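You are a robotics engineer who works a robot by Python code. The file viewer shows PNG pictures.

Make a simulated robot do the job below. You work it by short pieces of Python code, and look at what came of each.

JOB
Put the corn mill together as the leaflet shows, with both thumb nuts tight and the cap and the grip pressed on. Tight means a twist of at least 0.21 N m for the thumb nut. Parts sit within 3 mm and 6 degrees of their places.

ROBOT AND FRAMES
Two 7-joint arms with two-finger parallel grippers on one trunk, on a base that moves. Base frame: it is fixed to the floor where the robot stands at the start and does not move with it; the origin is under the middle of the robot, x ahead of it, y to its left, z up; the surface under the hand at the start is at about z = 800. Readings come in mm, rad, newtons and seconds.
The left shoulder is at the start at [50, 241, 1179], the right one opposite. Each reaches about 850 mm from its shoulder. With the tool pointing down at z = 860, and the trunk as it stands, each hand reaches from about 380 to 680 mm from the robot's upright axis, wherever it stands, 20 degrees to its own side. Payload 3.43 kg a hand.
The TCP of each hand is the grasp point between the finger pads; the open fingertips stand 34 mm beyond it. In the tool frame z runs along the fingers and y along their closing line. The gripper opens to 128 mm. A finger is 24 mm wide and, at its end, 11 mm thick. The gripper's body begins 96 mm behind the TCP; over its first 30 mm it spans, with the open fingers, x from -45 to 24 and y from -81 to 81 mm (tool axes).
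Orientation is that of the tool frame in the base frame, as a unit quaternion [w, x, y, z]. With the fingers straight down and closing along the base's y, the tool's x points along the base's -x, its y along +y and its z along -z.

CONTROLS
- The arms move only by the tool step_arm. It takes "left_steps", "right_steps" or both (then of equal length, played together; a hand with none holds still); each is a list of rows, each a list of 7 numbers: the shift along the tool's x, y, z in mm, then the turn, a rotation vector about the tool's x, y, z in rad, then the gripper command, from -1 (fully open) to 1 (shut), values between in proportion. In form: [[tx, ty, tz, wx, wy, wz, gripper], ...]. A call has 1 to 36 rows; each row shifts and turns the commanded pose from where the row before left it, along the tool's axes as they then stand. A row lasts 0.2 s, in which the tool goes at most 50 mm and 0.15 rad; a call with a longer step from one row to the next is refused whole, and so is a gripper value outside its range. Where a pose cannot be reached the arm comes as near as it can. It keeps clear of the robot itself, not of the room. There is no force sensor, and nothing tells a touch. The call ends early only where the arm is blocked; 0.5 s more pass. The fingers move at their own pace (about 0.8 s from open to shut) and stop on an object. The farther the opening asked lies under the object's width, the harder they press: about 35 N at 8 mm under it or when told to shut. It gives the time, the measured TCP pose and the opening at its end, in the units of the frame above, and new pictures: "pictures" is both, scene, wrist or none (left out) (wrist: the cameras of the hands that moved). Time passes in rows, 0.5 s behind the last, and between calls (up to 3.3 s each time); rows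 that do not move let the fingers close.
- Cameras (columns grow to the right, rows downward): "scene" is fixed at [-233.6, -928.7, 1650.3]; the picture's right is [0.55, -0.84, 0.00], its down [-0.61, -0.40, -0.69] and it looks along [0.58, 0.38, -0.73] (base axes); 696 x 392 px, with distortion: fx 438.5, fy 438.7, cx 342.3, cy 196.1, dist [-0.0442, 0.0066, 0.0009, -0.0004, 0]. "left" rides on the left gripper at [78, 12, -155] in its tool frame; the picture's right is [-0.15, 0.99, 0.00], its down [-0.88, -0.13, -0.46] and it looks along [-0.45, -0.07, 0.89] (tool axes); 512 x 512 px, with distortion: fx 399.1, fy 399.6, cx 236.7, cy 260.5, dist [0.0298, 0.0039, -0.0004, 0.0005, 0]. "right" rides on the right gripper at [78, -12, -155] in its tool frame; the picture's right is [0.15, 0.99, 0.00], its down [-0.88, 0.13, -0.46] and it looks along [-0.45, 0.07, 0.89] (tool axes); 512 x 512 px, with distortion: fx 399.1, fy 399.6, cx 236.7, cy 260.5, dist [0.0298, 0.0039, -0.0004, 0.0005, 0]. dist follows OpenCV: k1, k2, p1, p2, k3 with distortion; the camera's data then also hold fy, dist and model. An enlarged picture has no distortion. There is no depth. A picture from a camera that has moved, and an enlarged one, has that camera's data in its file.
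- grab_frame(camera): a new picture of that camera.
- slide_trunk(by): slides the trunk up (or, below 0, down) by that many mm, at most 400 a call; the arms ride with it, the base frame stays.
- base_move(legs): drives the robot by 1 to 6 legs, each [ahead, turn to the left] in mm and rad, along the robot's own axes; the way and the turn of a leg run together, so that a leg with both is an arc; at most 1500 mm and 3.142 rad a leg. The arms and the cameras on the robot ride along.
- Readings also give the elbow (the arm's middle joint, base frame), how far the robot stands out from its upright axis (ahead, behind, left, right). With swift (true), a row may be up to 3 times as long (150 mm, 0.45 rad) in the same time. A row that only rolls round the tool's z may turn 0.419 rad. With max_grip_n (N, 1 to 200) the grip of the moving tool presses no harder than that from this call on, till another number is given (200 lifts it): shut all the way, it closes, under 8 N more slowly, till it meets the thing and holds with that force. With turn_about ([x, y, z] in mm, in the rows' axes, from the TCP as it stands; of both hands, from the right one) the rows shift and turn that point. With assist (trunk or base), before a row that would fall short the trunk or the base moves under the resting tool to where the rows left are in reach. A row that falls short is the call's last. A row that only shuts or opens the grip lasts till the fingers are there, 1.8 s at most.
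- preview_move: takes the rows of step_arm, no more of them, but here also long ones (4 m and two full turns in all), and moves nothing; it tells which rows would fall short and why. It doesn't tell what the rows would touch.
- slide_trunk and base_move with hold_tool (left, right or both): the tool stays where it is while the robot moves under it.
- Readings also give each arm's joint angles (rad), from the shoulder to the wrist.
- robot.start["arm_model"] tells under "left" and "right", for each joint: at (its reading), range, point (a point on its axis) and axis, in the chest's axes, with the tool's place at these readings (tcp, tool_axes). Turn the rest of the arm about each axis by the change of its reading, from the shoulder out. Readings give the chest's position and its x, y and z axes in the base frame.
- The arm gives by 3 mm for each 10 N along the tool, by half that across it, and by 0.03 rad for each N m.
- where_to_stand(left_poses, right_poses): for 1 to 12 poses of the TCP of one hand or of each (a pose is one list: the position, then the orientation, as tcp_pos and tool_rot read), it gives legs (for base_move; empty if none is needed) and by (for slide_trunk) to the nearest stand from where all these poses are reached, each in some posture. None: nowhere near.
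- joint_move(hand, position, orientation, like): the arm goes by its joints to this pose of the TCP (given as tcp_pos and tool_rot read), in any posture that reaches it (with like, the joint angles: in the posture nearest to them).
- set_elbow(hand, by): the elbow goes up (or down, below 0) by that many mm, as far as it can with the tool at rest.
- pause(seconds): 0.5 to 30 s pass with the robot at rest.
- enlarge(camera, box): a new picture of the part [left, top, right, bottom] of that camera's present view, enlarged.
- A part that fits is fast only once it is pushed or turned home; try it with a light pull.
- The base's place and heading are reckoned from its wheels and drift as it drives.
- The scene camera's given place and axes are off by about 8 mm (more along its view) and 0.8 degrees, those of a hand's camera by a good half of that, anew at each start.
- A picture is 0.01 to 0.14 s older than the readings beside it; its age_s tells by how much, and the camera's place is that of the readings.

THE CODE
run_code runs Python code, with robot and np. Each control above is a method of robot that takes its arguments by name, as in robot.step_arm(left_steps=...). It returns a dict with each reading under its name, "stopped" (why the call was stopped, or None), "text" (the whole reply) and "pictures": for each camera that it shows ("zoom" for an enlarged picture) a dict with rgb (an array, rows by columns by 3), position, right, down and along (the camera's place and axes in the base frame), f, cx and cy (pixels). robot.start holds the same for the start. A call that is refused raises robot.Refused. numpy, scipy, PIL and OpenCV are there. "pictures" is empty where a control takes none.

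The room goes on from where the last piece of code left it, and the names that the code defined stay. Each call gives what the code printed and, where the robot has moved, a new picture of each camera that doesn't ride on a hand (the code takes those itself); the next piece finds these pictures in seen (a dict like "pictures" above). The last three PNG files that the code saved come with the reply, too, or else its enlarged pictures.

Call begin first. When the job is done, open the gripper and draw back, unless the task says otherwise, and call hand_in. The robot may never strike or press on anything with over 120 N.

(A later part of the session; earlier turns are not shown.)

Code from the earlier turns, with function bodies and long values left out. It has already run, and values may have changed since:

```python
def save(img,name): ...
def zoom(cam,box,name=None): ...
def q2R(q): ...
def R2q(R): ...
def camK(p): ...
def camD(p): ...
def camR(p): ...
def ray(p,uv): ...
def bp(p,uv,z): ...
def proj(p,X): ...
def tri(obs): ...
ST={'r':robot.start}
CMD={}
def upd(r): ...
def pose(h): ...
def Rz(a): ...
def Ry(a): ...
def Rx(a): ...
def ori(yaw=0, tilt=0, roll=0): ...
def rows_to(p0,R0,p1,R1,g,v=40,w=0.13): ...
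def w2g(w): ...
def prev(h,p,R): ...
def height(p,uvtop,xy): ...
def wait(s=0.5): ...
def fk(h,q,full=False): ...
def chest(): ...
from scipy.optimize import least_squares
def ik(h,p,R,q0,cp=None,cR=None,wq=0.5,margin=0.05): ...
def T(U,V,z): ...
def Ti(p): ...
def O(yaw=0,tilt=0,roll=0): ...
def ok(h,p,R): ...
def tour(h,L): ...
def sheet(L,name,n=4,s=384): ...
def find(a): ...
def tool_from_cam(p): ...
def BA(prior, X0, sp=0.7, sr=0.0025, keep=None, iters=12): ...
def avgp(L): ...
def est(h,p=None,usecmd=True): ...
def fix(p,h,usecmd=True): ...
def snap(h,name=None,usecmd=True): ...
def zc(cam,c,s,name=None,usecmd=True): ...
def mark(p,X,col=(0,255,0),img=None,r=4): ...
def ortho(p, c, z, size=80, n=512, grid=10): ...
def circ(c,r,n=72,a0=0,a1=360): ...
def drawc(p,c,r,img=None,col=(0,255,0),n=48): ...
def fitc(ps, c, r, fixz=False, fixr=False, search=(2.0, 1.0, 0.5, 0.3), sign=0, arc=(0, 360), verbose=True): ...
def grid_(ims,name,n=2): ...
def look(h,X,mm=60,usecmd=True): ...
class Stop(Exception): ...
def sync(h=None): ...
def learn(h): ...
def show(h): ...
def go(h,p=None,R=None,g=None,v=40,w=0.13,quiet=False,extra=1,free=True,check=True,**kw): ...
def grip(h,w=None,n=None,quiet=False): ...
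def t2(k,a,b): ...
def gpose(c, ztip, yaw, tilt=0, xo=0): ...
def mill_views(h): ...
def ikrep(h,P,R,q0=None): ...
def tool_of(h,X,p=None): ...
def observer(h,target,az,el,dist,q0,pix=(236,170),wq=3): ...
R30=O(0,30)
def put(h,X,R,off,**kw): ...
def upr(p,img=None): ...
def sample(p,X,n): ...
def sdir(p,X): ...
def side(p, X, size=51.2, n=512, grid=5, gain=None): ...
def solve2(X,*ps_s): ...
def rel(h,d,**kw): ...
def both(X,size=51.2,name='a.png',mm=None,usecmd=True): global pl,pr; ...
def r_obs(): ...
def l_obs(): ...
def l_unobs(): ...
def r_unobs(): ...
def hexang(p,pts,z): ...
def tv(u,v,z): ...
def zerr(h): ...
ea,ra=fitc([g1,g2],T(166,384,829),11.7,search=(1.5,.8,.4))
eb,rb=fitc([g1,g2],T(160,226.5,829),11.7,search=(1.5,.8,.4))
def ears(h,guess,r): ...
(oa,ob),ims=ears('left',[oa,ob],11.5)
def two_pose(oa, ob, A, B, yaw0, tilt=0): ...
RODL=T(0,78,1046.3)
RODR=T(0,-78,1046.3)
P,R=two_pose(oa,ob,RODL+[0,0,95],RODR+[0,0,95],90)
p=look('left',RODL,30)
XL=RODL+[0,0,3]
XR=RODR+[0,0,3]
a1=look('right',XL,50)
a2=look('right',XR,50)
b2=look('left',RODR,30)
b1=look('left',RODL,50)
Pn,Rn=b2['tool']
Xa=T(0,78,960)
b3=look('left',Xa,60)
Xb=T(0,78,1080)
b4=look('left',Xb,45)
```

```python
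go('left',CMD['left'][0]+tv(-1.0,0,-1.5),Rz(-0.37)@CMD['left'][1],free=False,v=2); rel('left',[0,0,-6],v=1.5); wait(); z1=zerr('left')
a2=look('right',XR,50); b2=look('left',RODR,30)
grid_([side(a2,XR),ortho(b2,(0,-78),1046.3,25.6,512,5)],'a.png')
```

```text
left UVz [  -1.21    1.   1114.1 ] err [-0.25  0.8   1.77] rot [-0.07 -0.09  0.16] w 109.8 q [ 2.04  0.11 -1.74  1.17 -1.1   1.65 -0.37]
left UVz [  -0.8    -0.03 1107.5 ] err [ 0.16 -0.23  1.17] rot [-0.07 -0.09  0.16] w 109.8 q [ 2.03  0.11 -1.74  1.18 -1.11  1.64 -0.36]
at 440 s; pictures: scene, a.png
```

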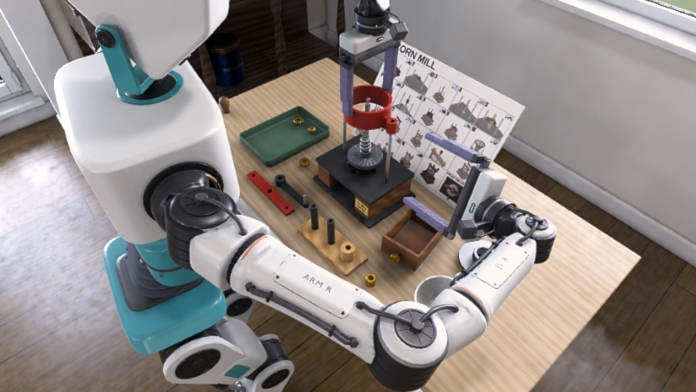

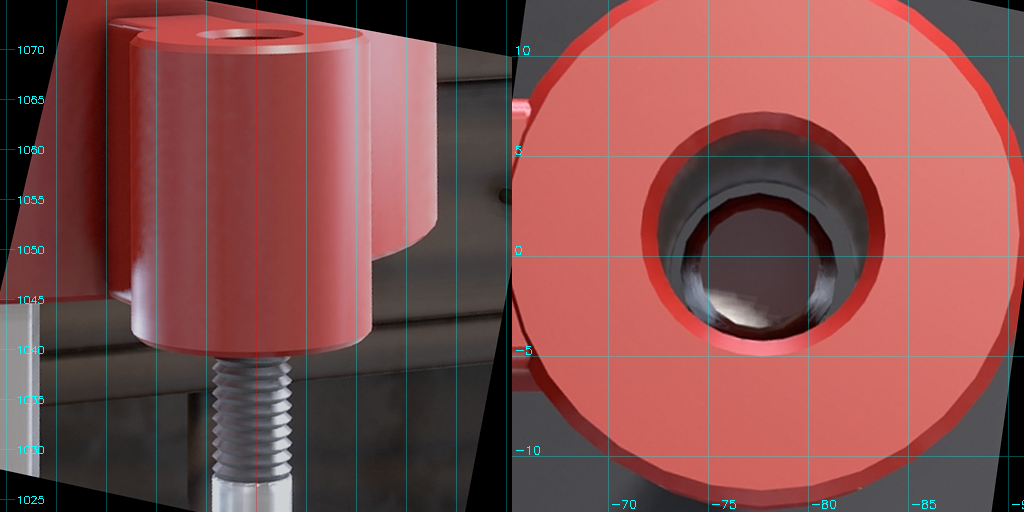

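```python
rel('left',[0,0,-5],v=2); assert zerr('left')<2.6
rel('left',[0,0,-30],v=4); wait(); assert zerr('left')<3
b1=look('left',RODL,50)
go('left',np.r_[CMD['left'][0][:2],1010],free=False,v=6); wait()
a1=look('right',T(0,0,1050),220)
grid_([b1['rgb'],side(a1,T(0,0,1050),204.8,512,20),snap('left')['rgb']],'a.png',3)
```

```text
left UVz [  -0.63    0.44 1102.9 ] err [0.33 0.24 1.57] rot [-0.16 -0.02  0.16] w 109.8 q [ 2.02  0.12 -1.74  1.19 -1.11  1.63 -0.36]
left UVz [   1.36   -0.64 1071.4 ] err [ 2.32 -0.84  0.07] rot [-0.07 -0.09  0.16] w 109.8 q [ 1.98  0.13 -1.76  1.24 -1.14  1.57 -0.34]
left UVz [  -1.79    1.55 1009.9 ] err [-0.84  1.36 -0.1 ] rot [-0.07 -0.09  0.16] w 109.8 q [ 1.9   0.14 -1.83  1.31 -1.2   1.45 -0.3 ]
at 446 s; pictures: scene, a.png
```

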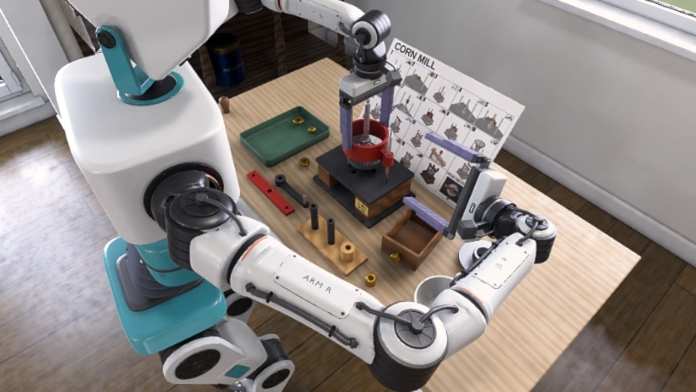

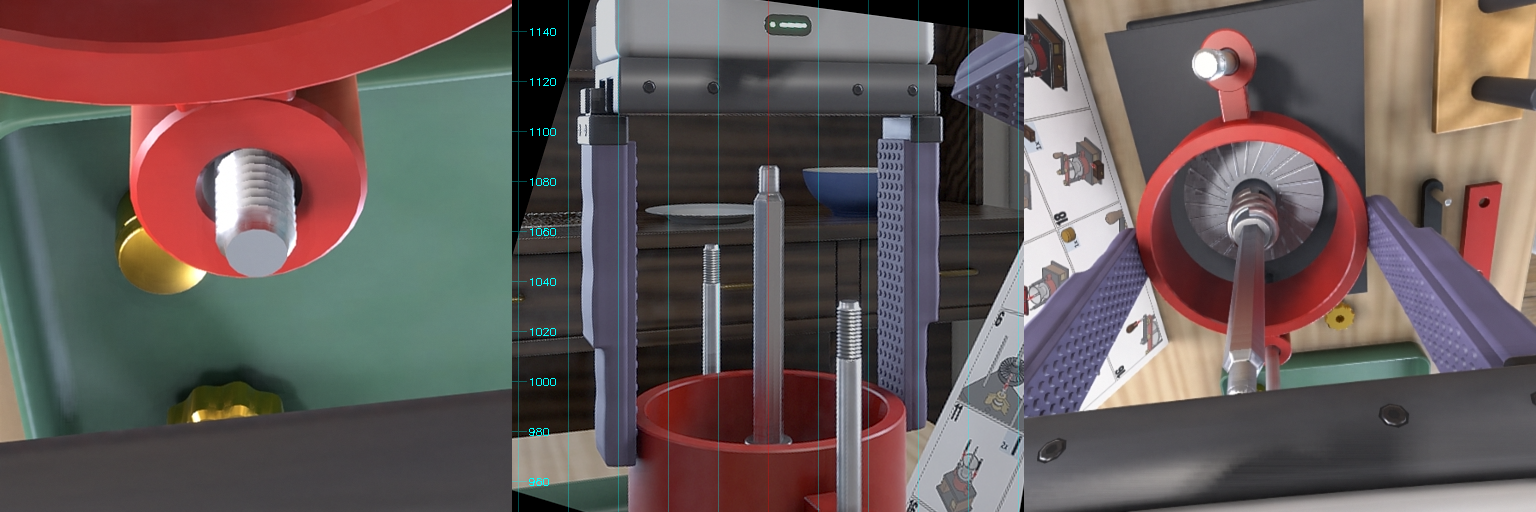

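```python
rel('left',[0,0,-15],v=4); grip('left',122); wait(1)
rel('left',[0,0,60],v=20,free=True); wait()
X=T(0,0,915); a1=look('right',X,220)
grid_([side(a1,X,204.8,512,20),snap('left')['rgb']],'a.png')
```

```text
left UVz [  0.33  -0.32 995.  ] err [ 1.28 -0.52  0.  ] rot [-0.07 -0.09  0.16] w 109.8 q [ 1.88  0.14 -1.85  1.32 -1.22  1.43 -0.3 ]
left UVz [ -1.07   0.52 993.5 ] err [-0.11  0.32 -1.5 ] rot [-0.07 -0.09  0.16] w 122.2 q [ 1.88  0.14 -1.85  1.32 -1.22  1.43 -0.3 ]
left UVz [   0.26    1.33 1055.2 ] err [1.21 1.13 0.2 ] rot [-0.16 -0.02  0.16] w 122.2 q [ 1.96  0.13 -1.78  1.26 -1.16  1.54 -0.33]
at 452 s; pictures: scene, a.png
```

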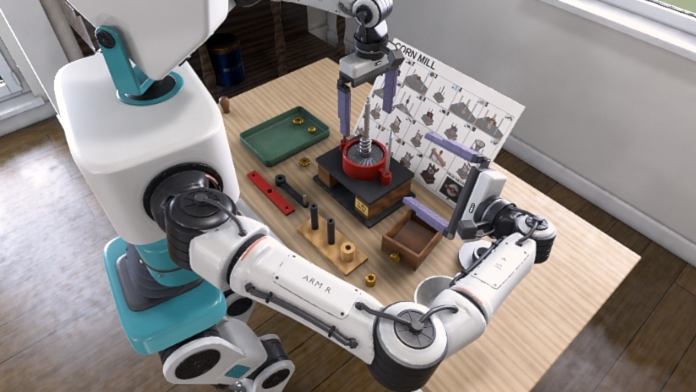

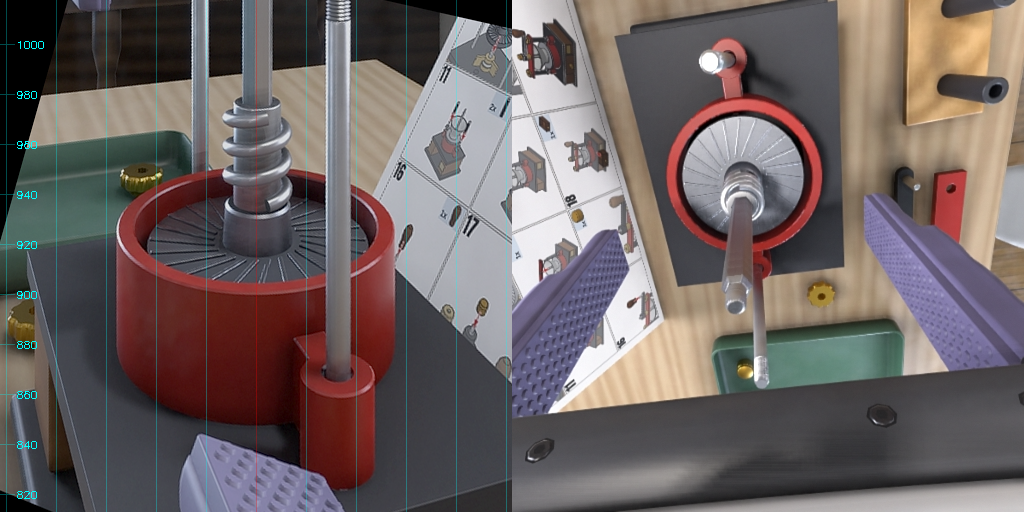

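```python
go('left',T(0,0,1155),v=25,g=-1); go('left',T(-40,200,1160),O(30,0)); l_obs()
r_unobs(); go('right',T(20,-350,1050),O(-20,0)); go('right',T(40,-360,960),O(-45,0)); wait(); n1=look('right',T(40,-365,815),230)
print(ok('right',T(40,-330,920),O(-90,25)))
go('right',T(40,-330,920),O(-90,25)); wait(); n2=look('right',T(40,-365,815),230)
grid_([ortho(n1,(40,-365),812,204.8,640,20),ortho(n2,(40,-365),812,204.8,640,20)],'a.png'); save(n2['rgb'],'b.png')
```

```text
left UVz [  -0.8    -0.03 1155.7 ] err [-0.8  -0.03  0.7 ] rot [-0.16  0.14  0.13] w 127.9 q [ 2.09  0.07 -1.71  1.06 -1.06  1.74 -0.42]
left UVz [ -38.9   200.41 1159.3 ] err [ 1.1   0.41 -0.7 ] rot [-0.11 -0.05  0.31] w 127.9 q [ 2.13  0.72 -1.61  1.69 -1.11  1.84 -1.44]
left UVz [ -41.41  225.02 1052.1 ] err [-0.93 -0.66 -1.63] rot [-0.17 -0.22 -0.05] w 127.9 q [ 1.35  1.51 -1.62  1.93 -0.16  0.86 -2.84]
right UVz [-100.21 -230.96 1140.4 ] err [-0.21 -0.96  0.4 ] rot [-0.01 -0.06  0.02] w 128.4 q [ 1.99  1.08 -1.45  2.01 -1.33  1.61 -2.66]
right UVz [  18.8  -351.48 1049.5 ] err [-1.2  -1.48 -0.5 ] rot [-0.22  0.24 -0.09] w 128.4 q [ 1.82  0.73 -1.67  1.12 -1.43  1.72 -2.55]
right UVz [  38.85 -361.38  959.  ] err [-1.15 -1.38 -1.  ] rot [-0.22  0.06 -0.22] w 128.4 q [ 1.66  0.7  -1.7   1.04 -1.48  1.54 -2.17]
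(True, 'every row is in reach')
right UVz [  40.58 -329.26  919.4 ] err [ 0.58  0.74 -0.6 ] rot [-0.18  0.06  0.02] w 128.4 q [ 1.66  0.52 -1.89  1.22 -1.78  1.56 -1.02]
at 472 s; pictures: scene, a.png, b.png
```

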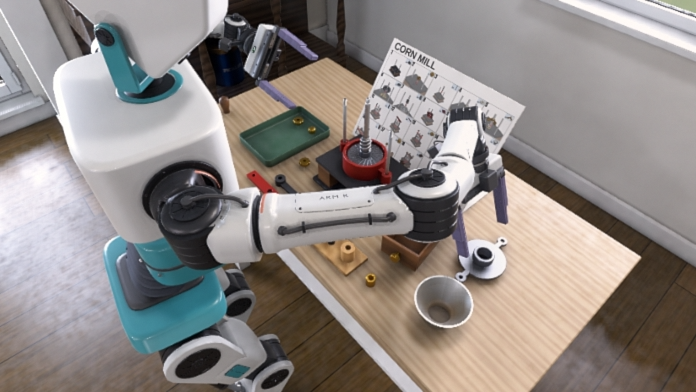

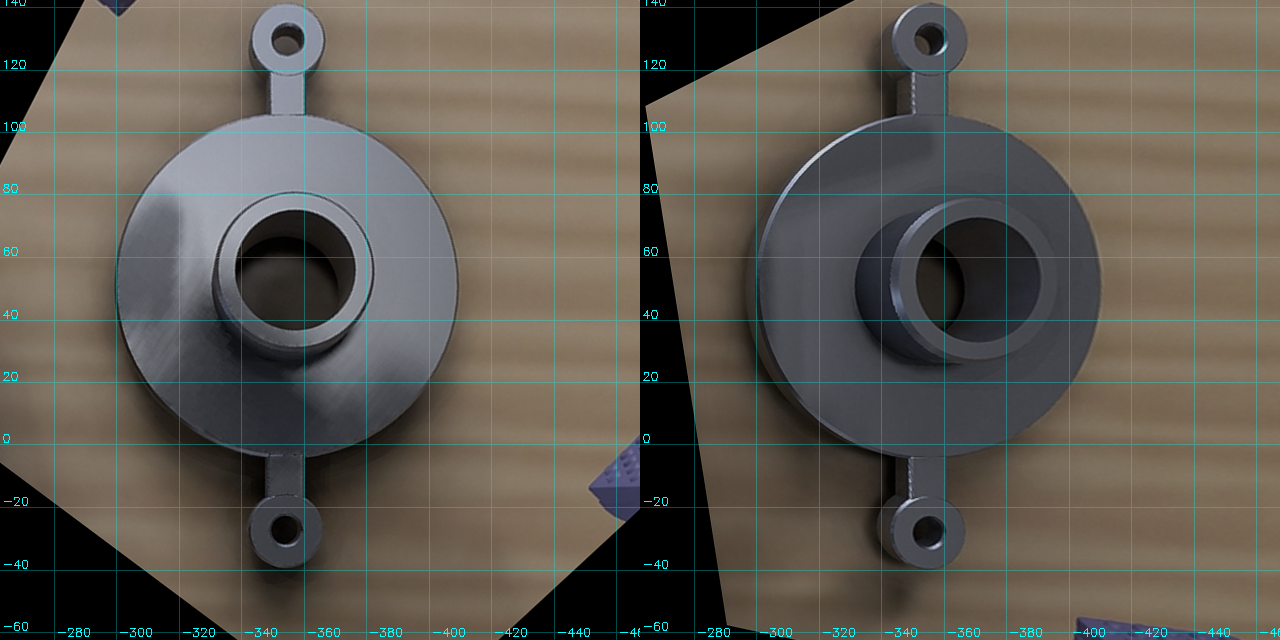

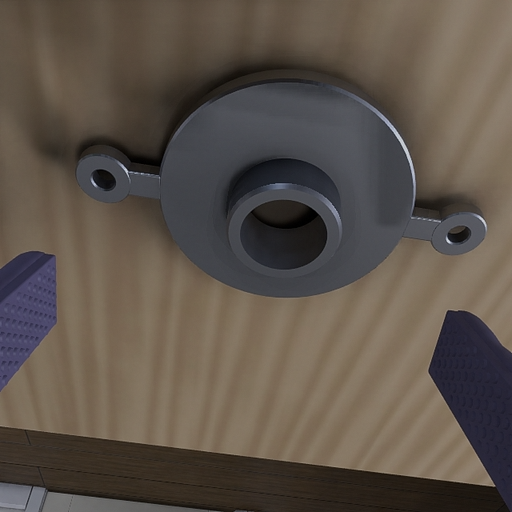

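```python
ea,ra=fitc([n1,n2],T(129.5,-355,813),11.4,search=(1.5,.8,.4)); eb,rb=fitc([n1,n2],T(-27.5,-354.5,813),11.4,search=(1.5,.8,.4))
nc_,nr=fitc([n1,n2],np.r_[(ea+eb)[:2]/2,832],18,search=(3,1.5,.8,.4))
nc2,nr2=fitc([n1,n2],nc_,22.8,search=(.6,.4))
a=Ti(ea)-Ti(eb); ny=np.degrees(np.arctan2(a[1],a[0])); print(np.linalg.norm(a),ny)
p=look('right',nc_-[0,0,10],80)
grid_([drawc(p,nc_,nr,drawc(p,nc2,nr2)),side(p,nc_-[0,0,10],102.4)],'a.png')
```

```text
circle [ 128.72 -354.45  814.06] r 11.32 mad 0.041 n 165
circle [ -27.27 -353.81  813.42] r 11.79 mad 0.046 n 170
circle [  50.67 -354.22  832.92] r 17.96 mad 0.019 n 180
circle [  50.62 -354.15  833.01] r 22.79 mad 0.032 n 177
155.98803285081033 -0.2351904615206274
at 472 s; pictures: a.png
```

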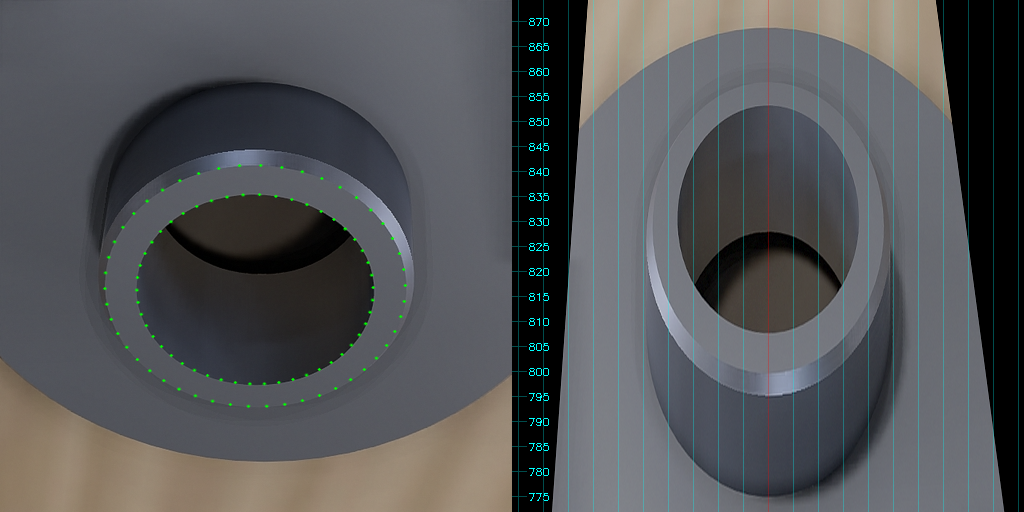

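```python
P,R=gpose(nc_,815.0,-90+ny,30,7)
go('right',P+[0,0,35],R,g=w2g(70),v=20); wait()
p=look('right',nc_,70); c1,_=fitc([p],nc_,17.96,fixz=True,search=(2,.8,.3)); assert np.linalg.norm(c1-nc_)<2.8
go('right',P,R,v=8); grip('right',n=45); wait(); assert 42<ST['r']['right_width']<50
pa=look('right',nc_,70); c2,_=fitc([pa],nc_,17.96,fixz=True,search=(2,.8,.3)); off=tool_of('right',c2,pa); print(off)
(oa,ob),ims=ears('right',[tool_of('right',ea),tool_of('right',eb)],11.5)
rel('right',[0,0,100],v=15); wait()
(oa2,ob2),ims2=ears('right',[oa,ob],11.5)
grid_(ims+ims2,'a.png'); save(snap('right')['rgb'],'b.png')
```

```text
right UVz [  49.51 -344.24  886.4 ] err [-1.21 -0.95  0.96] rot [0.18 0.16 0.32] w 69.8 q [ 1.59  0.46 -1.94  1.12 -1.85  1.52 -1.02]
circle [  50.52 -354.46  832.92] r 18.06 mad 0.012 n 90
right UVz [  50.21 -343.41  850.5 ] err [-0.51 -0.12  0.06] rot [0.34 0.14 0.16] w 69.8 q [ 1.52  0.44 -1.95  1.06 -1.87  1.46 -1.  ]
right UVz [  50.53 -343.1   850.4 ] err [-0.11  0.2  -0.05] rot [0.29 0.12 0.13] w 47.3 q [ 1.52  0.44 -1.95  1.06 -1.87  1.46 -1.  ]
circle [  50.03 -354.07  832.92] r 18.07 mad 0.012 n 90
[-0.69  0.11 20.34]
[ 8.43 78.61 36.95] r 11.35
[  9.41 -78.16  37.39] r 12.04
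right UVz [  50.67 -343.58  949.6 ] err [ 0.03 -0.28 -0.85] rot [-0.16  0.21 -0.25] w 47.3 q [ 1.7   0.48 -1.91  1.16 -1.81  1.63 -1.05]
[ 8.44 78.56 36.95] r 11.38
[  9.46 -78.14  37.37] r 12.07
at 480 s; pictures: scene, a.png, b.png
```

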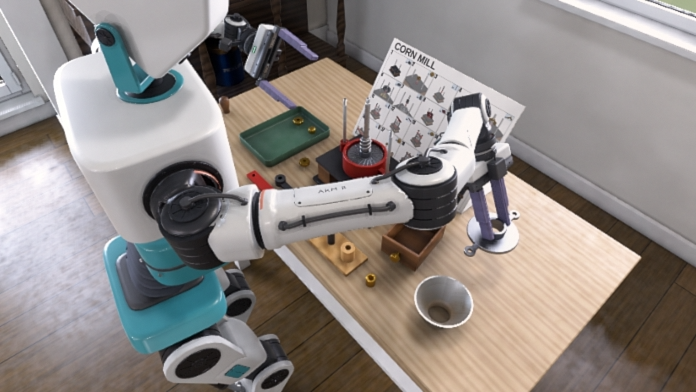

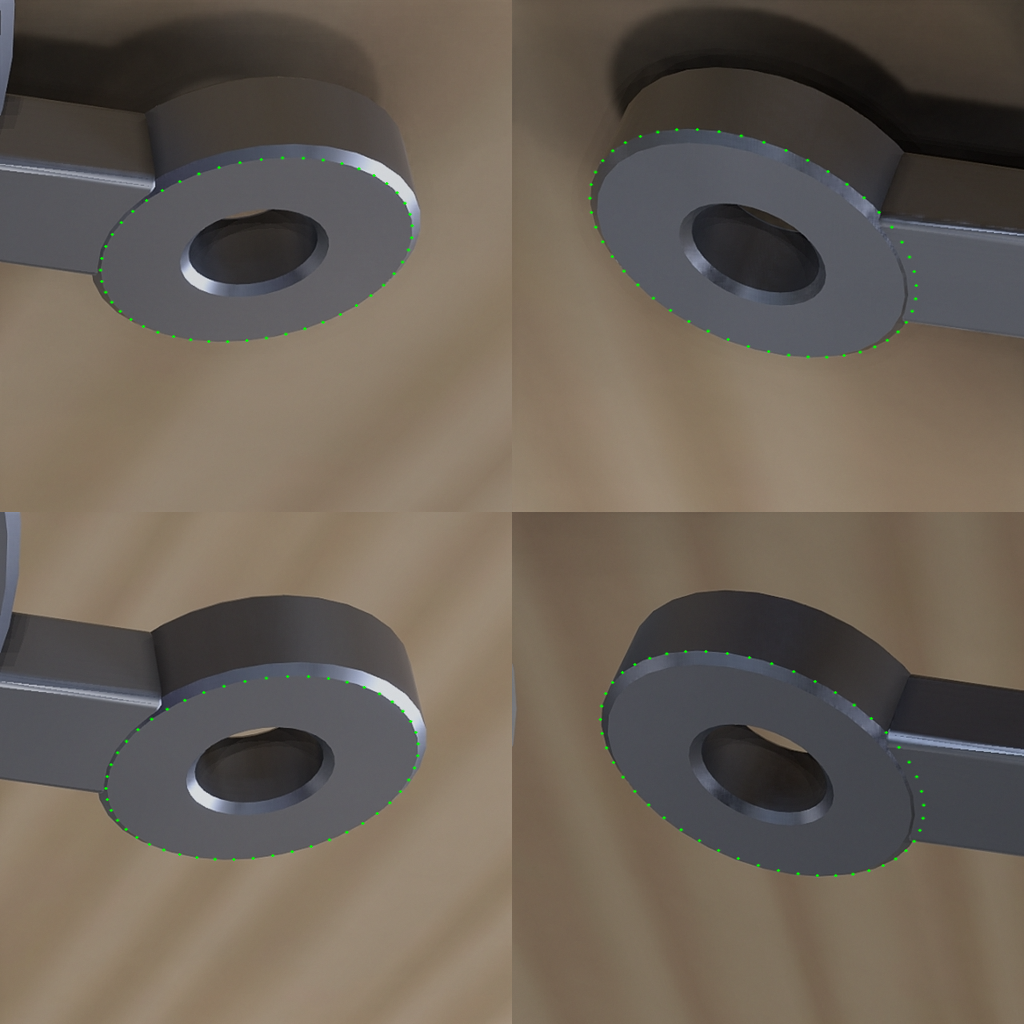

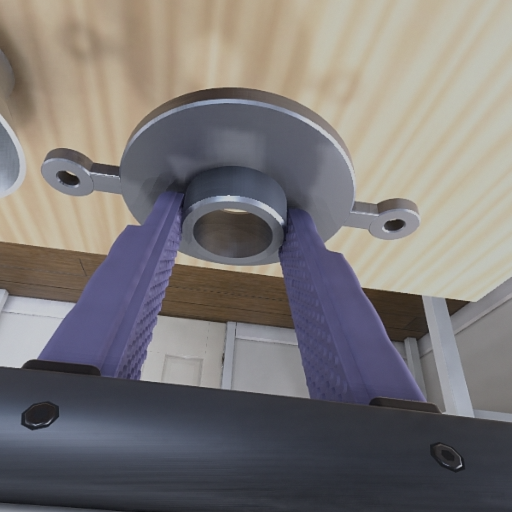

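```python
go('right',T(10,-330,1160),O(-50,30),free=False,v=30); go('right',T(-20,-200,1160),R30,free=False,v=30)
P,R=two_pose(oa2,ob2,RODL+[0,0,75],RODR+[0,0,75],0,30); go('right',P,R,free=False,v=25)
rel('right',[0,0,-62],v=10); wait()
def earviews():
    global a1,a2,b1,b2
    a1=look('left',XL,50); a2=look('left',XR,50); b1=look('right',XL,50); b2=look('right',XR,50)
    return [side(a1,XL),side(a2,XR),side(b1,XL),side(b2,XR)]
grid_(earviews(),'a.png')
```

```text
right UVz [  11.08 -329.67 1159.6 ] err [ 1.08  0.33 -0.4 ] rot [ 0.14 -0.02 -0.13] w 47.3 q [ 2.13  0.77 -1.76  1.58 -1.7   1.72 -1.7 ]
right UVz [ -19.22 -199.83 1159.3 ] err [ 0.78  0.17 -0.7 ] rot [-0.52  0.31  0.1 ] w 47.3 q [ 2.1   0.85 -1.62  1.9  -1.54  1.48 -2.24]
right UVz [ -10.15   -0.51 1157.9 ] err [ 0.68 -0.25 -0.05] rot [-0.08  0.15  0.08] w 47.3 q [ 2.11  0.28 -1.6   1.71 -1.54  1.47 -1.86]
right UVz [  -9.96    0.59 1095.1 ] err [ 0.87  0.85 -0.85] rot [-0.11  0.14  0.19] w 47.3 q [ 2.03  0.29 -1.68  1.81 -1.65  1.38 -1.76]
at 488 s; pictures: scene, a.png
```

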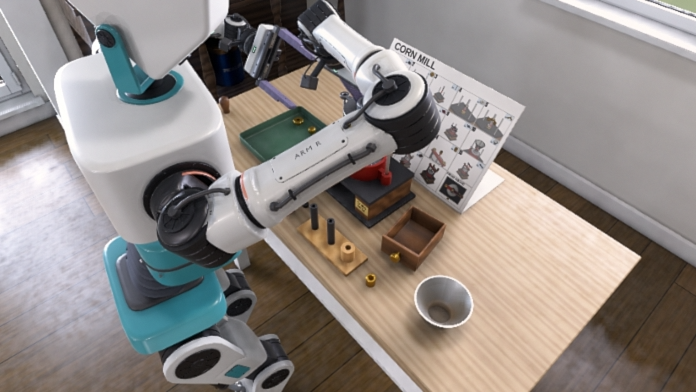

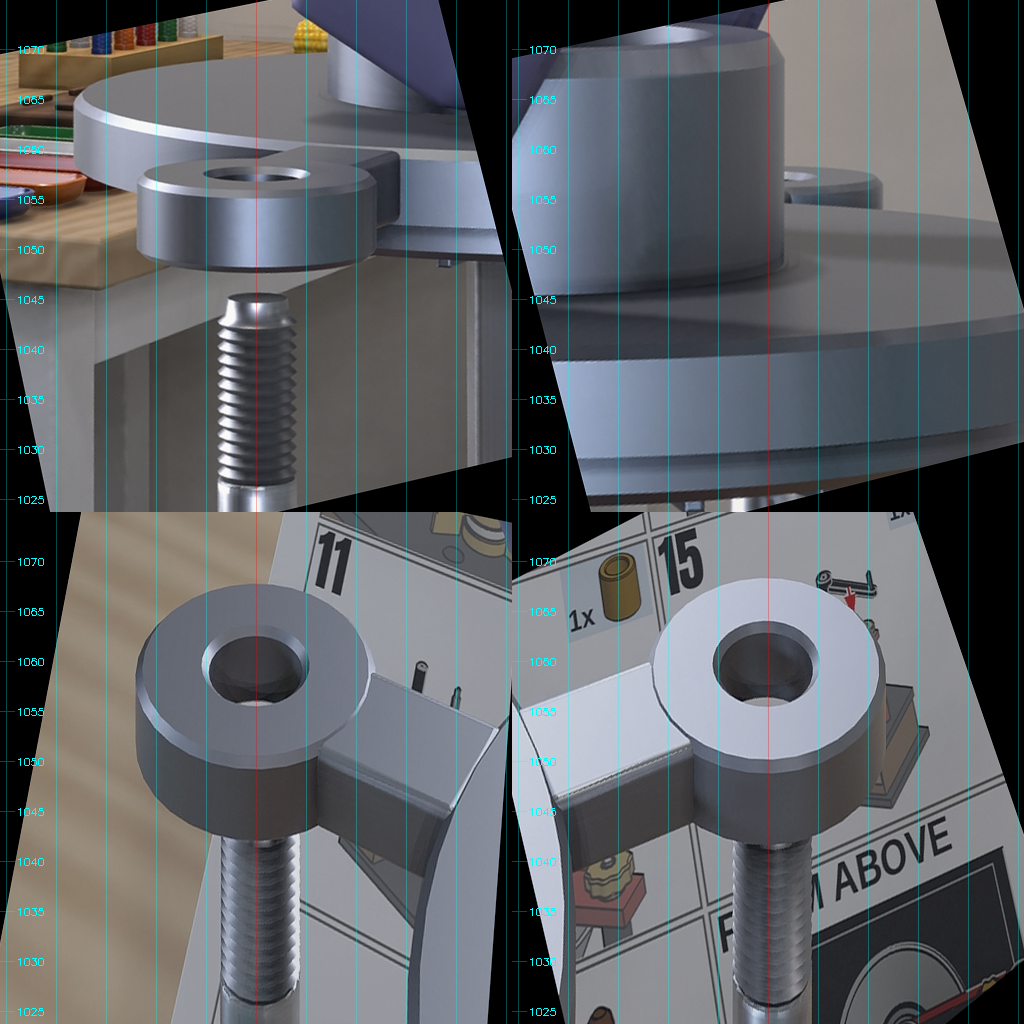

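```python
rel('right',tv(0,-.6,-2),v=2); rel('right',[0,0,-14],v=1.5); wait(); assert zerr('right')<2.5
i=earviews()
rel('right',[0,0,-50],v=6); assert zerr('right')<3
rel('right',[0,0,-44],v=5); assert zerr('right')<3
wait(); X=T(0,30,940); a=look('left',X,160)
grid_([i[2],i[3],side(a,X,128),snap('right')['rgb']],'a.png')
```

```text
right UVz [ -10.65   -0.24 1092.2 ] err [ 0.18  0.61 -1.75] rot [-0.11  0.14  0.19] w 47.3 q [ 2.03  0.29 -1.68  1.81 -1.65  1.38 -1.76]
right UVz [  -9.08   -0.61 1079.8 ] err [ 1.75  0.25 -0.15] rot [-0.11  0.14  0.19] w 47.3 q [ 2.01  0.3  -1.7   1.83 -1.68  1.36 -1.74]
right UVz [ -10.66   -0.56 1029.  ] err [ 0.17  0.3  -0.95] rot [-0.11  0.14  0.19] w 47.3 q [ 1.93  0.29 -1.77  1.87 -1.79  1.31 -1.66]
right UVz [-10.24  -0.22 984.6 ] err [ 0.59  0.63 -1.35] rot [-0.11  0.14  0.19] w 47.3 q [ 1.86  0.27 -1.83  1.88 -1.9   1.26 -1.6 ]
at 497 s; pictures: scene, a.png
```

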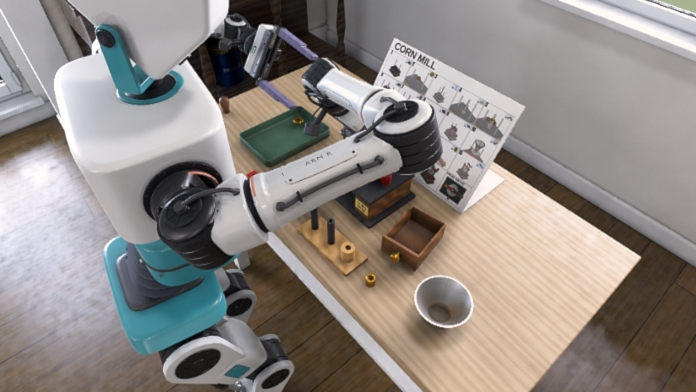

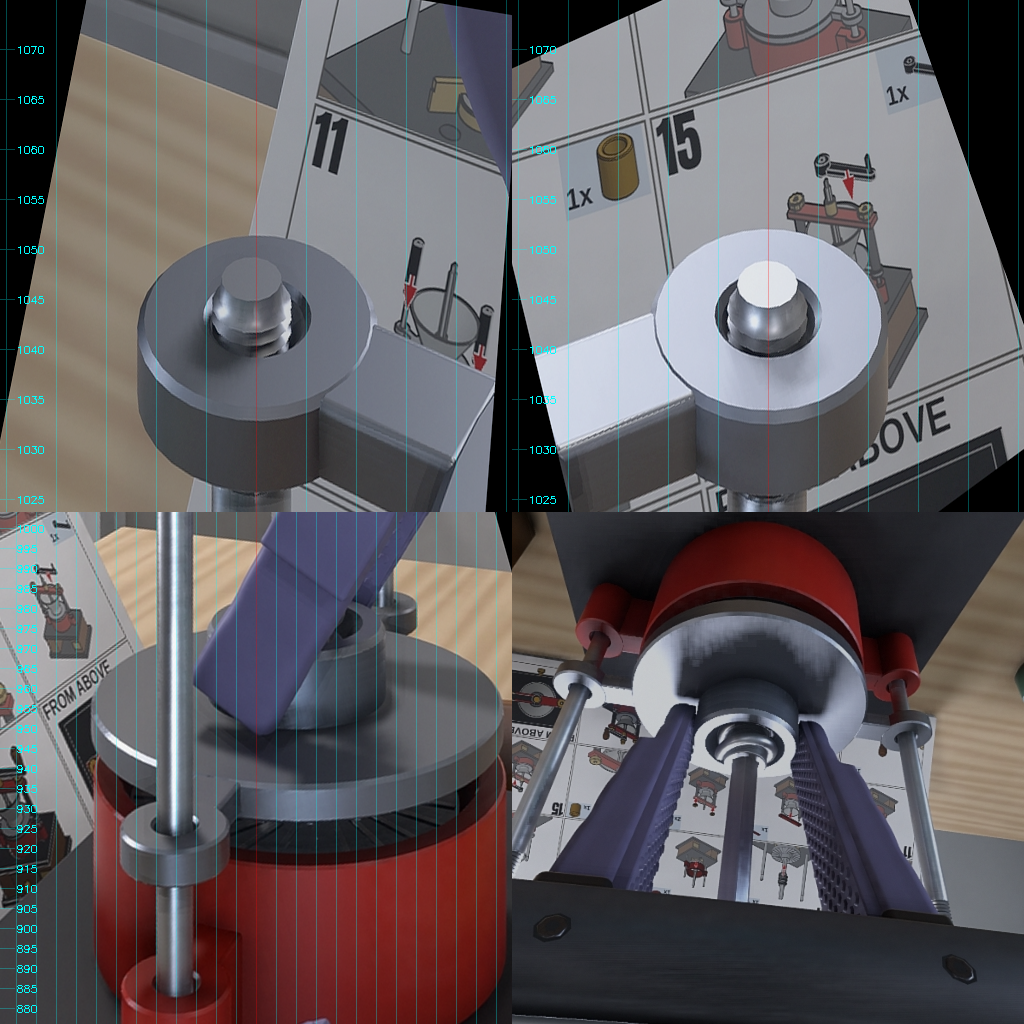

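```python
rel('right',[0,0,-11.5],v=2); wait(); show('right')
i1=side(look('left',X,160),X,128)
grip('right',70); rel('right',tv(-35,0,55),v=15,free=True); wait()
i2=side(look('left',X,160),X,128); X2=T(0,0,935); i3=side(look('right',X2,190),X2,204.8,512,20)
grid_([i1,i2,i3],'a.png',3)
```

```text
right UVz [ -9.72  -0.9  975.3 ] err [ 1.11 -0.05  0.85] rot [-0.06  0.01  0.07] w 47.3 q [ 1.85  0.27 -1.86  1.89 -1.92  1.24 -1.58]
right UVz [ -9.94  -0.86 975.3 ] err [ 0.89 -0.01  0.85] rot [-0.06  0.01  0.07] w 47.3 q [ 1.85  0.27 -1.86  1.89 -1.92  1.24 -1.58]
right UVz [ -9.78  -0.71 975.4 ] err [1.05 0.14 0.95] rot [-0.06  0.01  0.07] w 70.5 q [ 1.85  0.27 -1.86  1.89 -1.92  1.24 -1.58]
right UVz [ -45.83   -0.15 1028.7 ] err [ 0.    0.71 -0.75] rot [-0.06  0.01  0.07] w 70.5 q [ 1.95  0.31 -1.76  2.   -1.8   1.34 -1.55]
at 502 s; pictures: scene, a.png
```

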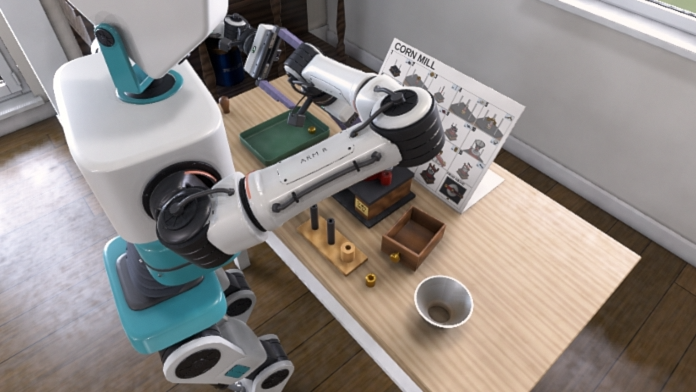

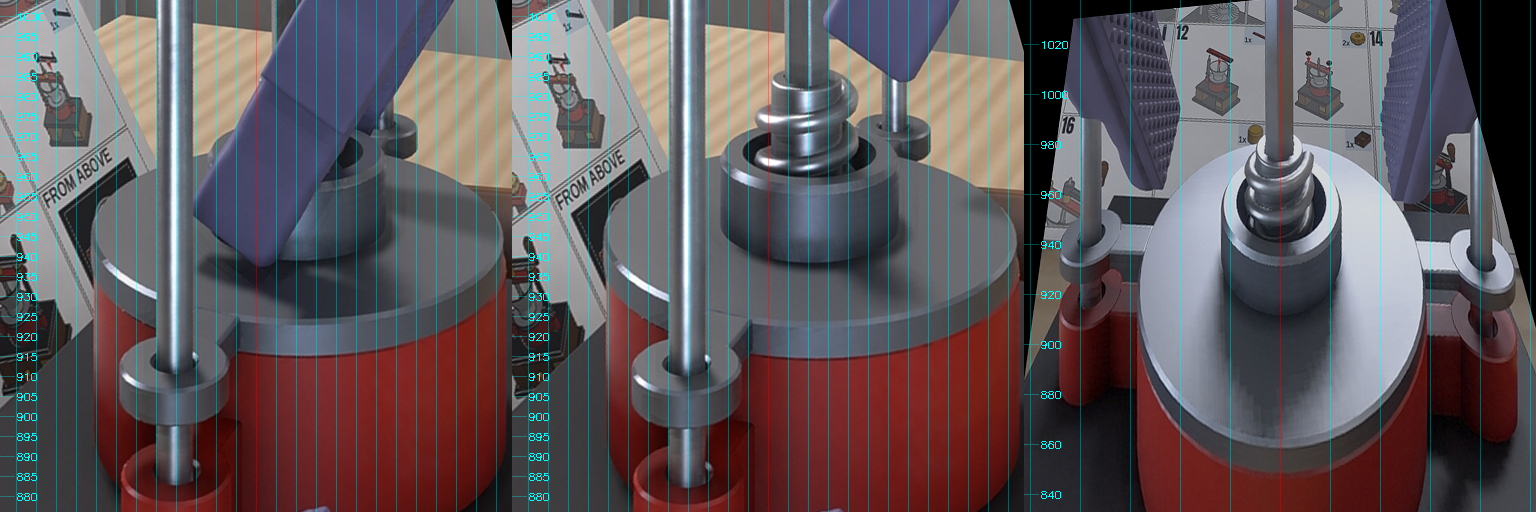

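```python
go('right',T(-85,0,1150),v=25); go('right',T(-100,-250,1130),O(0,10),g=-1)
go('right',T(-130,-390,1010),O(-10,0)); wait(); h1=look('right',T(-138,-390,850),190)
go('right',T(-130,-310,960),O(-90,20)); wait(); h2=look('right',T(-138,-390,850),190)
grid_([h1['rgb'],h2['rgb'],side(look('left',T(-138,-390,840),180),T(-138,-390,840),153.6,512,10)],'a.png',3)
```

```text
right UVz [ -84.73    1.24 1150.  ] err [0.27 1.24 0.  ] rot [-0.05  0.01  0.06] w 70.5 q [ 2.17  0.34 -1.55  1.98 -1.49  1.5  -1.65]
right UVz [ -98.29 -250.42 1128.6 ] err [ 1.71 -0.42 -1.4 ] rot [ 0.15  0.4  -0.3 ] w 128.1 q [ 2.06  0.98 -1.58  1.88 -1.3   1.73 -2.36]
right UVz [-131.42 -389.38 1011.6 ] err [-1.42  0.62  1.6 ] rot [-0.23 -0.01 -0.18] w 128.1 q [ 1.84  1.27 -1.69  1.79 -1.46  1.69 -2.6 ]
right UVz [-128.57 -308.32  959.3 ] err [ 1.43  1.68 -0.7 ] rot [ 0.08  0.01 -0.31] w 128.1 q [ 1.78  0.98 -1.82  2.04 -1.72  1.72 -0.68]
at 511 s; pictures: scene, a.png
```

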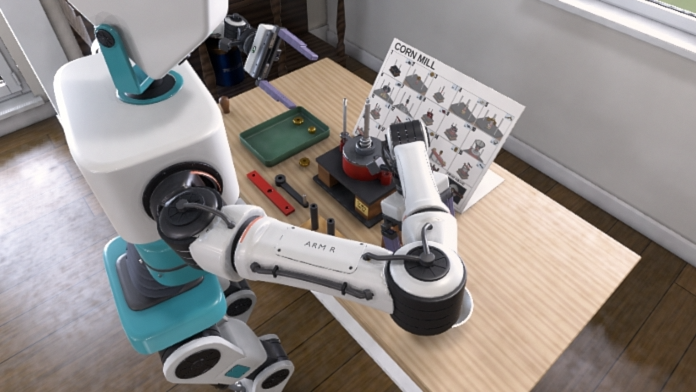

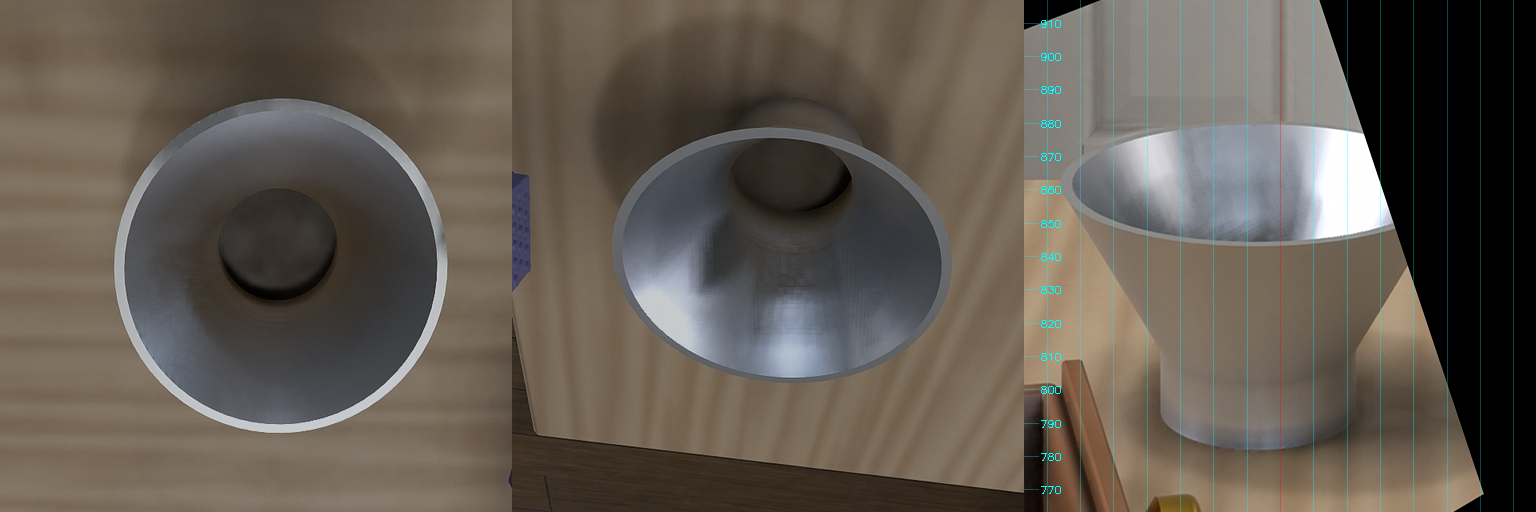

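```python
hc_,e=tri([(h1,(281,265)),(h2,(782-512,255))]); print(Ti(hc_),e)
hc_,hr_=fitc([h1,h2],np.r_[hc_[:2],869],58,search=(4,2,.8,.4))
hi,hir=fitc([h1,h2],hc_,hr_-3.4,search=(.8,.4))
hn,hnr=fitc([h1,h2],np.r_[hc_[:2],800.5],25,search=(2,1,.4),fixz=True)
grid_([drawc(h1,hc_,hr_,drawc(h1,hn,hnr)),drawc(h2,hc_,hr_,drawc(h2,hn,hnr))],'a.png')
```

```text
[-134.07 -381.24  857.7 ] [1.3921780607486554, 1.3921780607485732]
circle [-134.25 -381.41  867.51] r 56.84 mad 0.092 n 126
circle [-134.26 -381.46  867.41] r 53.42 mad 0.098 n 149
circle [-133.42 -381.54  800.5 ] r 25.75 mad 0.054 n 134
at 511 s; pictures: a.png
```

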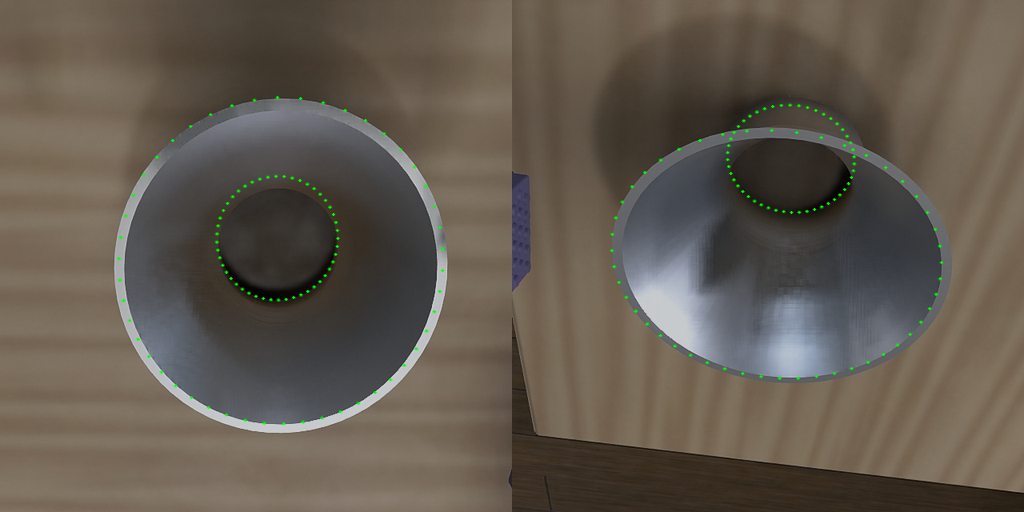

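```python
def fitpts(obs,c,r):
    D=[(p['position'],ray(p,np.array(uv,float))) for p,uv in obs]
    f=lambda x:np.concatenate([np.linalg.norm((o+d*((x[2]-o[2])/d[:,2])[:,None])[:,:2]-x[:2],axis=1)-x[3] for o,d in D])
    s=least_squares(f,np.r_[c,r]); print(Ti(s.x[:3]),s.x[3],np.abs(s.fun).max()); return s.x[:3],s.x[3]
hc_,hr_=fitpts([(h1,[(114.5,268),(447.5,263),(281,98.5),(281,433)]),(h2,[(100,250),(439,263),(260,127),(280,383)])],hc_,58)
hc_,hr_=fitc([h1,h2],hc_,hr_,search=(1,.6)); hi,hir=fitc([h1,h2],hc_,hr_-3.5,search=(1,.6))
save(drawc(h2,hc_,hr_,drawc(h2,hi,hir)),'a.png')
```

```text
[-132.31 -381.29  868.56] 58.42671201173222 0.2276249580702867
circle [-132.35 -381.49  868.18] r 58.52 mad 0.028 n 175
circle [-132.39 -381.52  868.19] r 54.99 mad 0.037 n 165
at 511 s; pictures: a.png
```

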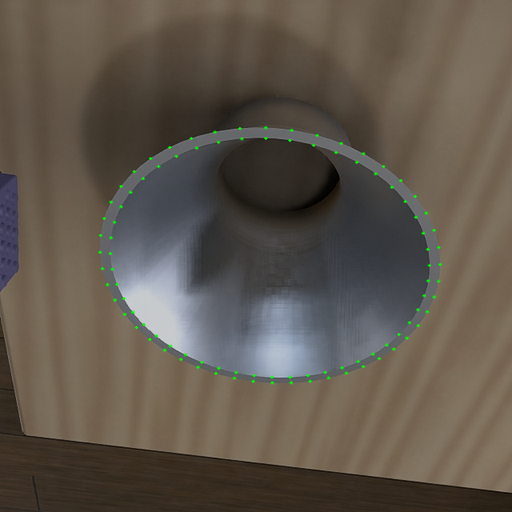

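```python
P,R=gpose(hc_,hc_[2]-16,-70,0,0)
go('right',P+[0,0,60],R,v=25); go('right',P+[0,0,25],R,v=15); wait()
p=look('right',hc_,150); c1,_=fitc([p],hc_,58.5,fixz=True,search=(1.6,.8,.4)); assert np.linalg.norm(c1-hc_)<2.2
P[:2]+=(c1-hc_)[:2]*.6
go('right',P,R,v=8); pa=snap('right'); grip('right',n=22); wait(); assert 110<ST['r']['right_width']<119
p=look('right',hc_,150); c2,_=fitc([p],hc_,55,fixz=True,search=(1.5,.8,.4)); off=tool_of('right',c2,p); print(off)
rel('right',[0,0,80],v=12); wait()
Pn,Rn=est('right'); pb=look('right',Pn+Rn@off,150); Pn,Rn=pb['tool']; c3,_=fitc([pb],Pn+Rn@off,55,fixz=True,search=(1,.4)); print(tool_of('right',c3,pb))
grid_([pa['rgb'],drawc(pb,c3-[0,0,68],25.3,drawc(pb,c3,55))],'a.png')
```

```text
right UVz [-132.89 -380.22  945.7 ] err [-0.54  1.27 -0.48] rot [ 0.05 -0.15 -0.07] w 128.1 q [ 1.74  1.28 -1.76  1.84 -1.53  1.52 -1.52]
right UVz [-131.89 -382.53  910.  ] err [ 0.46 -1.04 -1.18] rot [ 0.    0.   -0.15] w 128.1 q [ 1.69  1.27 -1.82  1.83 -1.57  1.43 -1.52]
circle [-132.04 -381.95  868.18] r 58.36 mad 0.017 n 87
right UVz [-131.57 -381.5   886.8 ] err [0.59 0.27 0.62] rot [ 0.    0.   -0.15] w 128.1 q [ 1.64  1.26 -1.84  1.81 -1.6   1.37 -1.52]
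right UVz [-131.73 -381.65  886.6 ] err [0.34 0.07 0.33] rot [ 0.    0.   -0.12] w 113.6 q [ 1.64  1.26 -1.84  1.81 -1.6   1.37 -1.52]
circle [-132.32 -381.45  868.18] r 54.93 mad 0.020 n 78
[-0.04  0.02 18.43]
right UVz [-132.28 -380.88  965.7 ] err [-0.2   0.85 -0.57] rot [ 0.    0.   -0.12] w 113.6 q [ 1.76  1.28 -1.73  1.83 -1.51  1.58 -1.52]
circle [-132.55 -381.14  947.23] r 54.94 mad 0.017 n 79
[-0.02 -0.01 18.43]
at 519 s; pictures: scene, a.png
```

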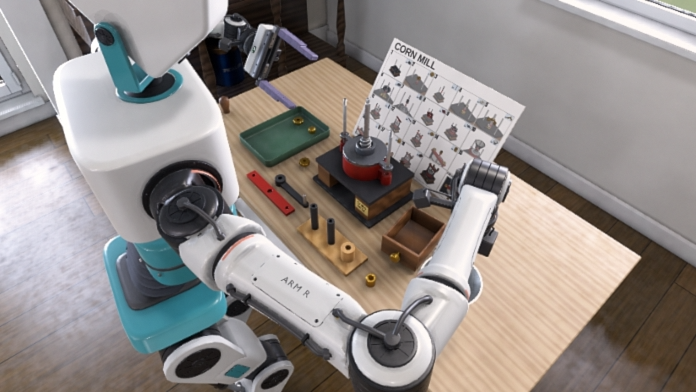

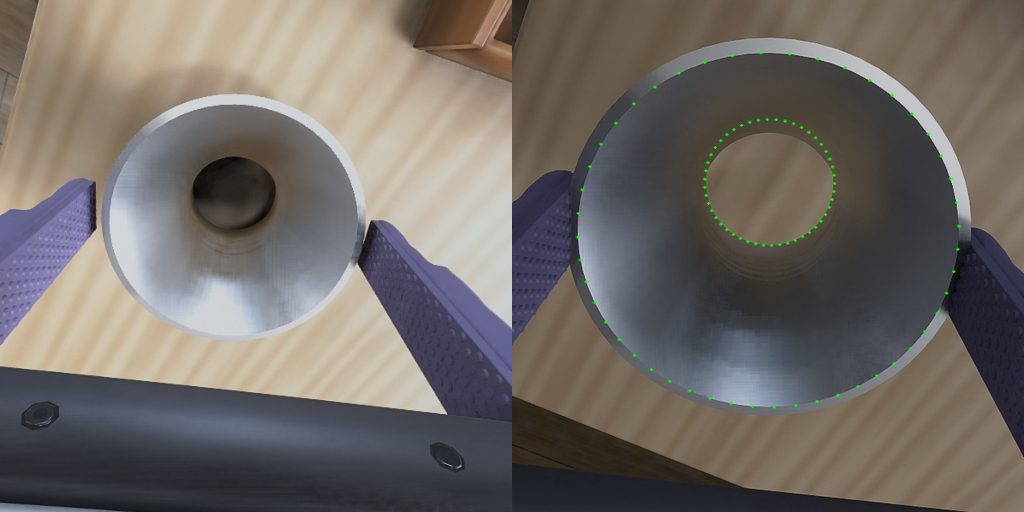

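```python
Rh=O(-55,0)
go('right',T(-100,-300,1195),Rh,free=False,v=25); go('right',T(0,0,1195),Rh,free=False,v=25); go('right',T(0,0,1075),Rh,free=False,v=12); go('right',T(0,0,1051),Rh,free=False,v=8); wait()
X=T(0,0,960); pl=look('left',X,110); pr=look('right',X,90)
grid_([side(pl,X,102.4),ortho(pr,(0,0),960,76.8,512,10)],'a.png')
```

```text
right UVz [ -98.96 -299.12 1194.5 ] err [ 1.04  0.88 -0.5 ] rot [0.01 0.36 0.08] w 113.6 q [ 2.26  0.87 -1.76  1.51 -1.14  1.94 -1.66]
right UVz [  -0.03    0.2  1193.5 ] err [-0.03  0.2  -1.5 ] rot [-0.03  0.25  0.08] w 113.6 q [ 2.16 -0.02 -1.74  0.89 -1.    1.81 -1.41]
right UVz [  -0.36   -0.11 1074.3 ] err [-0.36 -0.11 -0.7 ] rot [-0.03  0.25  0.08] w 113.6 q [ 2.02  0.08 -1.83  1.2  -1.07  1.55 -1.28]
right UVz [  -1.24    1.09 1051.7 ] err [-1.24  1.09  0.7 ] rot [-0.1   0.4   0.24] w 113.6 q [ 2.    0.08 -1.87  1.24 -1.08  1.49 -1.27]
at 529 s; pictures: scene, a.png
```

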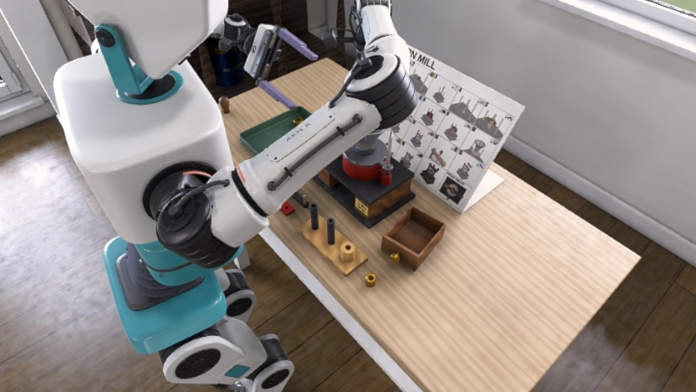

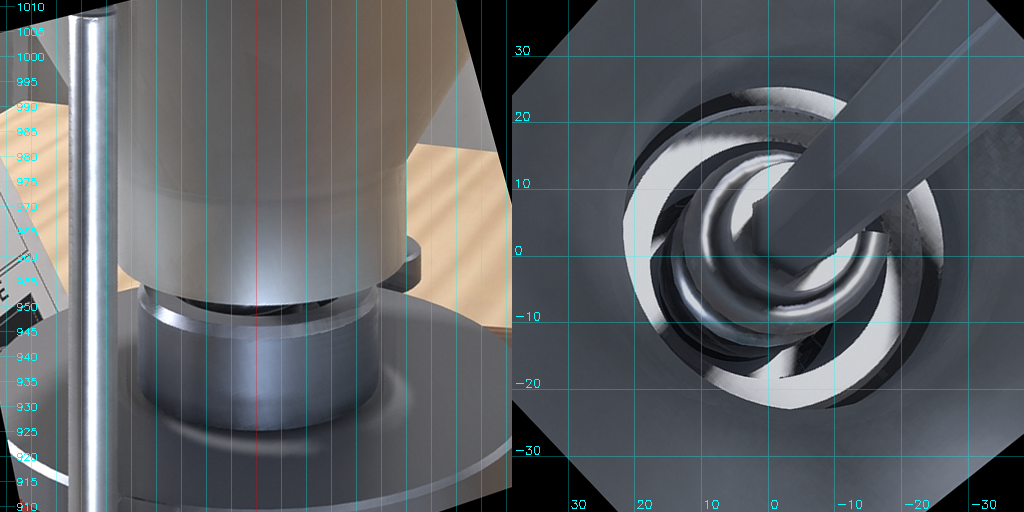

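```python
rel('right',tv(0.5,0,-4),v=2); rel('right',[0,0,-8],v=1.5); wait(); assert zerr('right')<2.8
X=T(0,0,950); i1=side(look('left',X,110),X,102.4)
rel('right',[0,0,-14],v=2); wait(); show('right'); i2=side(look('left',X,110),X,102.4)
grid_([i1,i2],'a.png')
```

```text
right UVz [   0.38    0.22 1047.1 ] err [-0.12  0.22  0.1 ] rot [-0.03  0.25  0.24] w 113.6 q [ 1.99  0.08 -1.87  1.24 -1.09  1.48 -1.27]
right UVz [   0.06   -0.82 1039.3 ] err [-0.44 -0.82  0.3 ] rot [-0.03  0.25  0.08] w 113.6 q [ 1.98  0.09 -1.88  1.25 -1.1   1.47 -1.26]
right UVz [  -1.5     0.91 1024.5 ] err [-2.    0.91 -0.5 ] rot [0.01 0.36 0.24] w 113.6 q [ 1.96  0.09 -1.89  1.26 -1.11  1.44 -1.26]
right UVz [  -1.34    0.75 1024.5 ] err [-1.84  0.75 -0.5 ] rot [-0.03  0.25  0.08] w 113.6 q [ 1.96  0.09 -1.89  1.26 -1.11  1.44 -1.26]
at 534 s; pictures: scene, a.png
```

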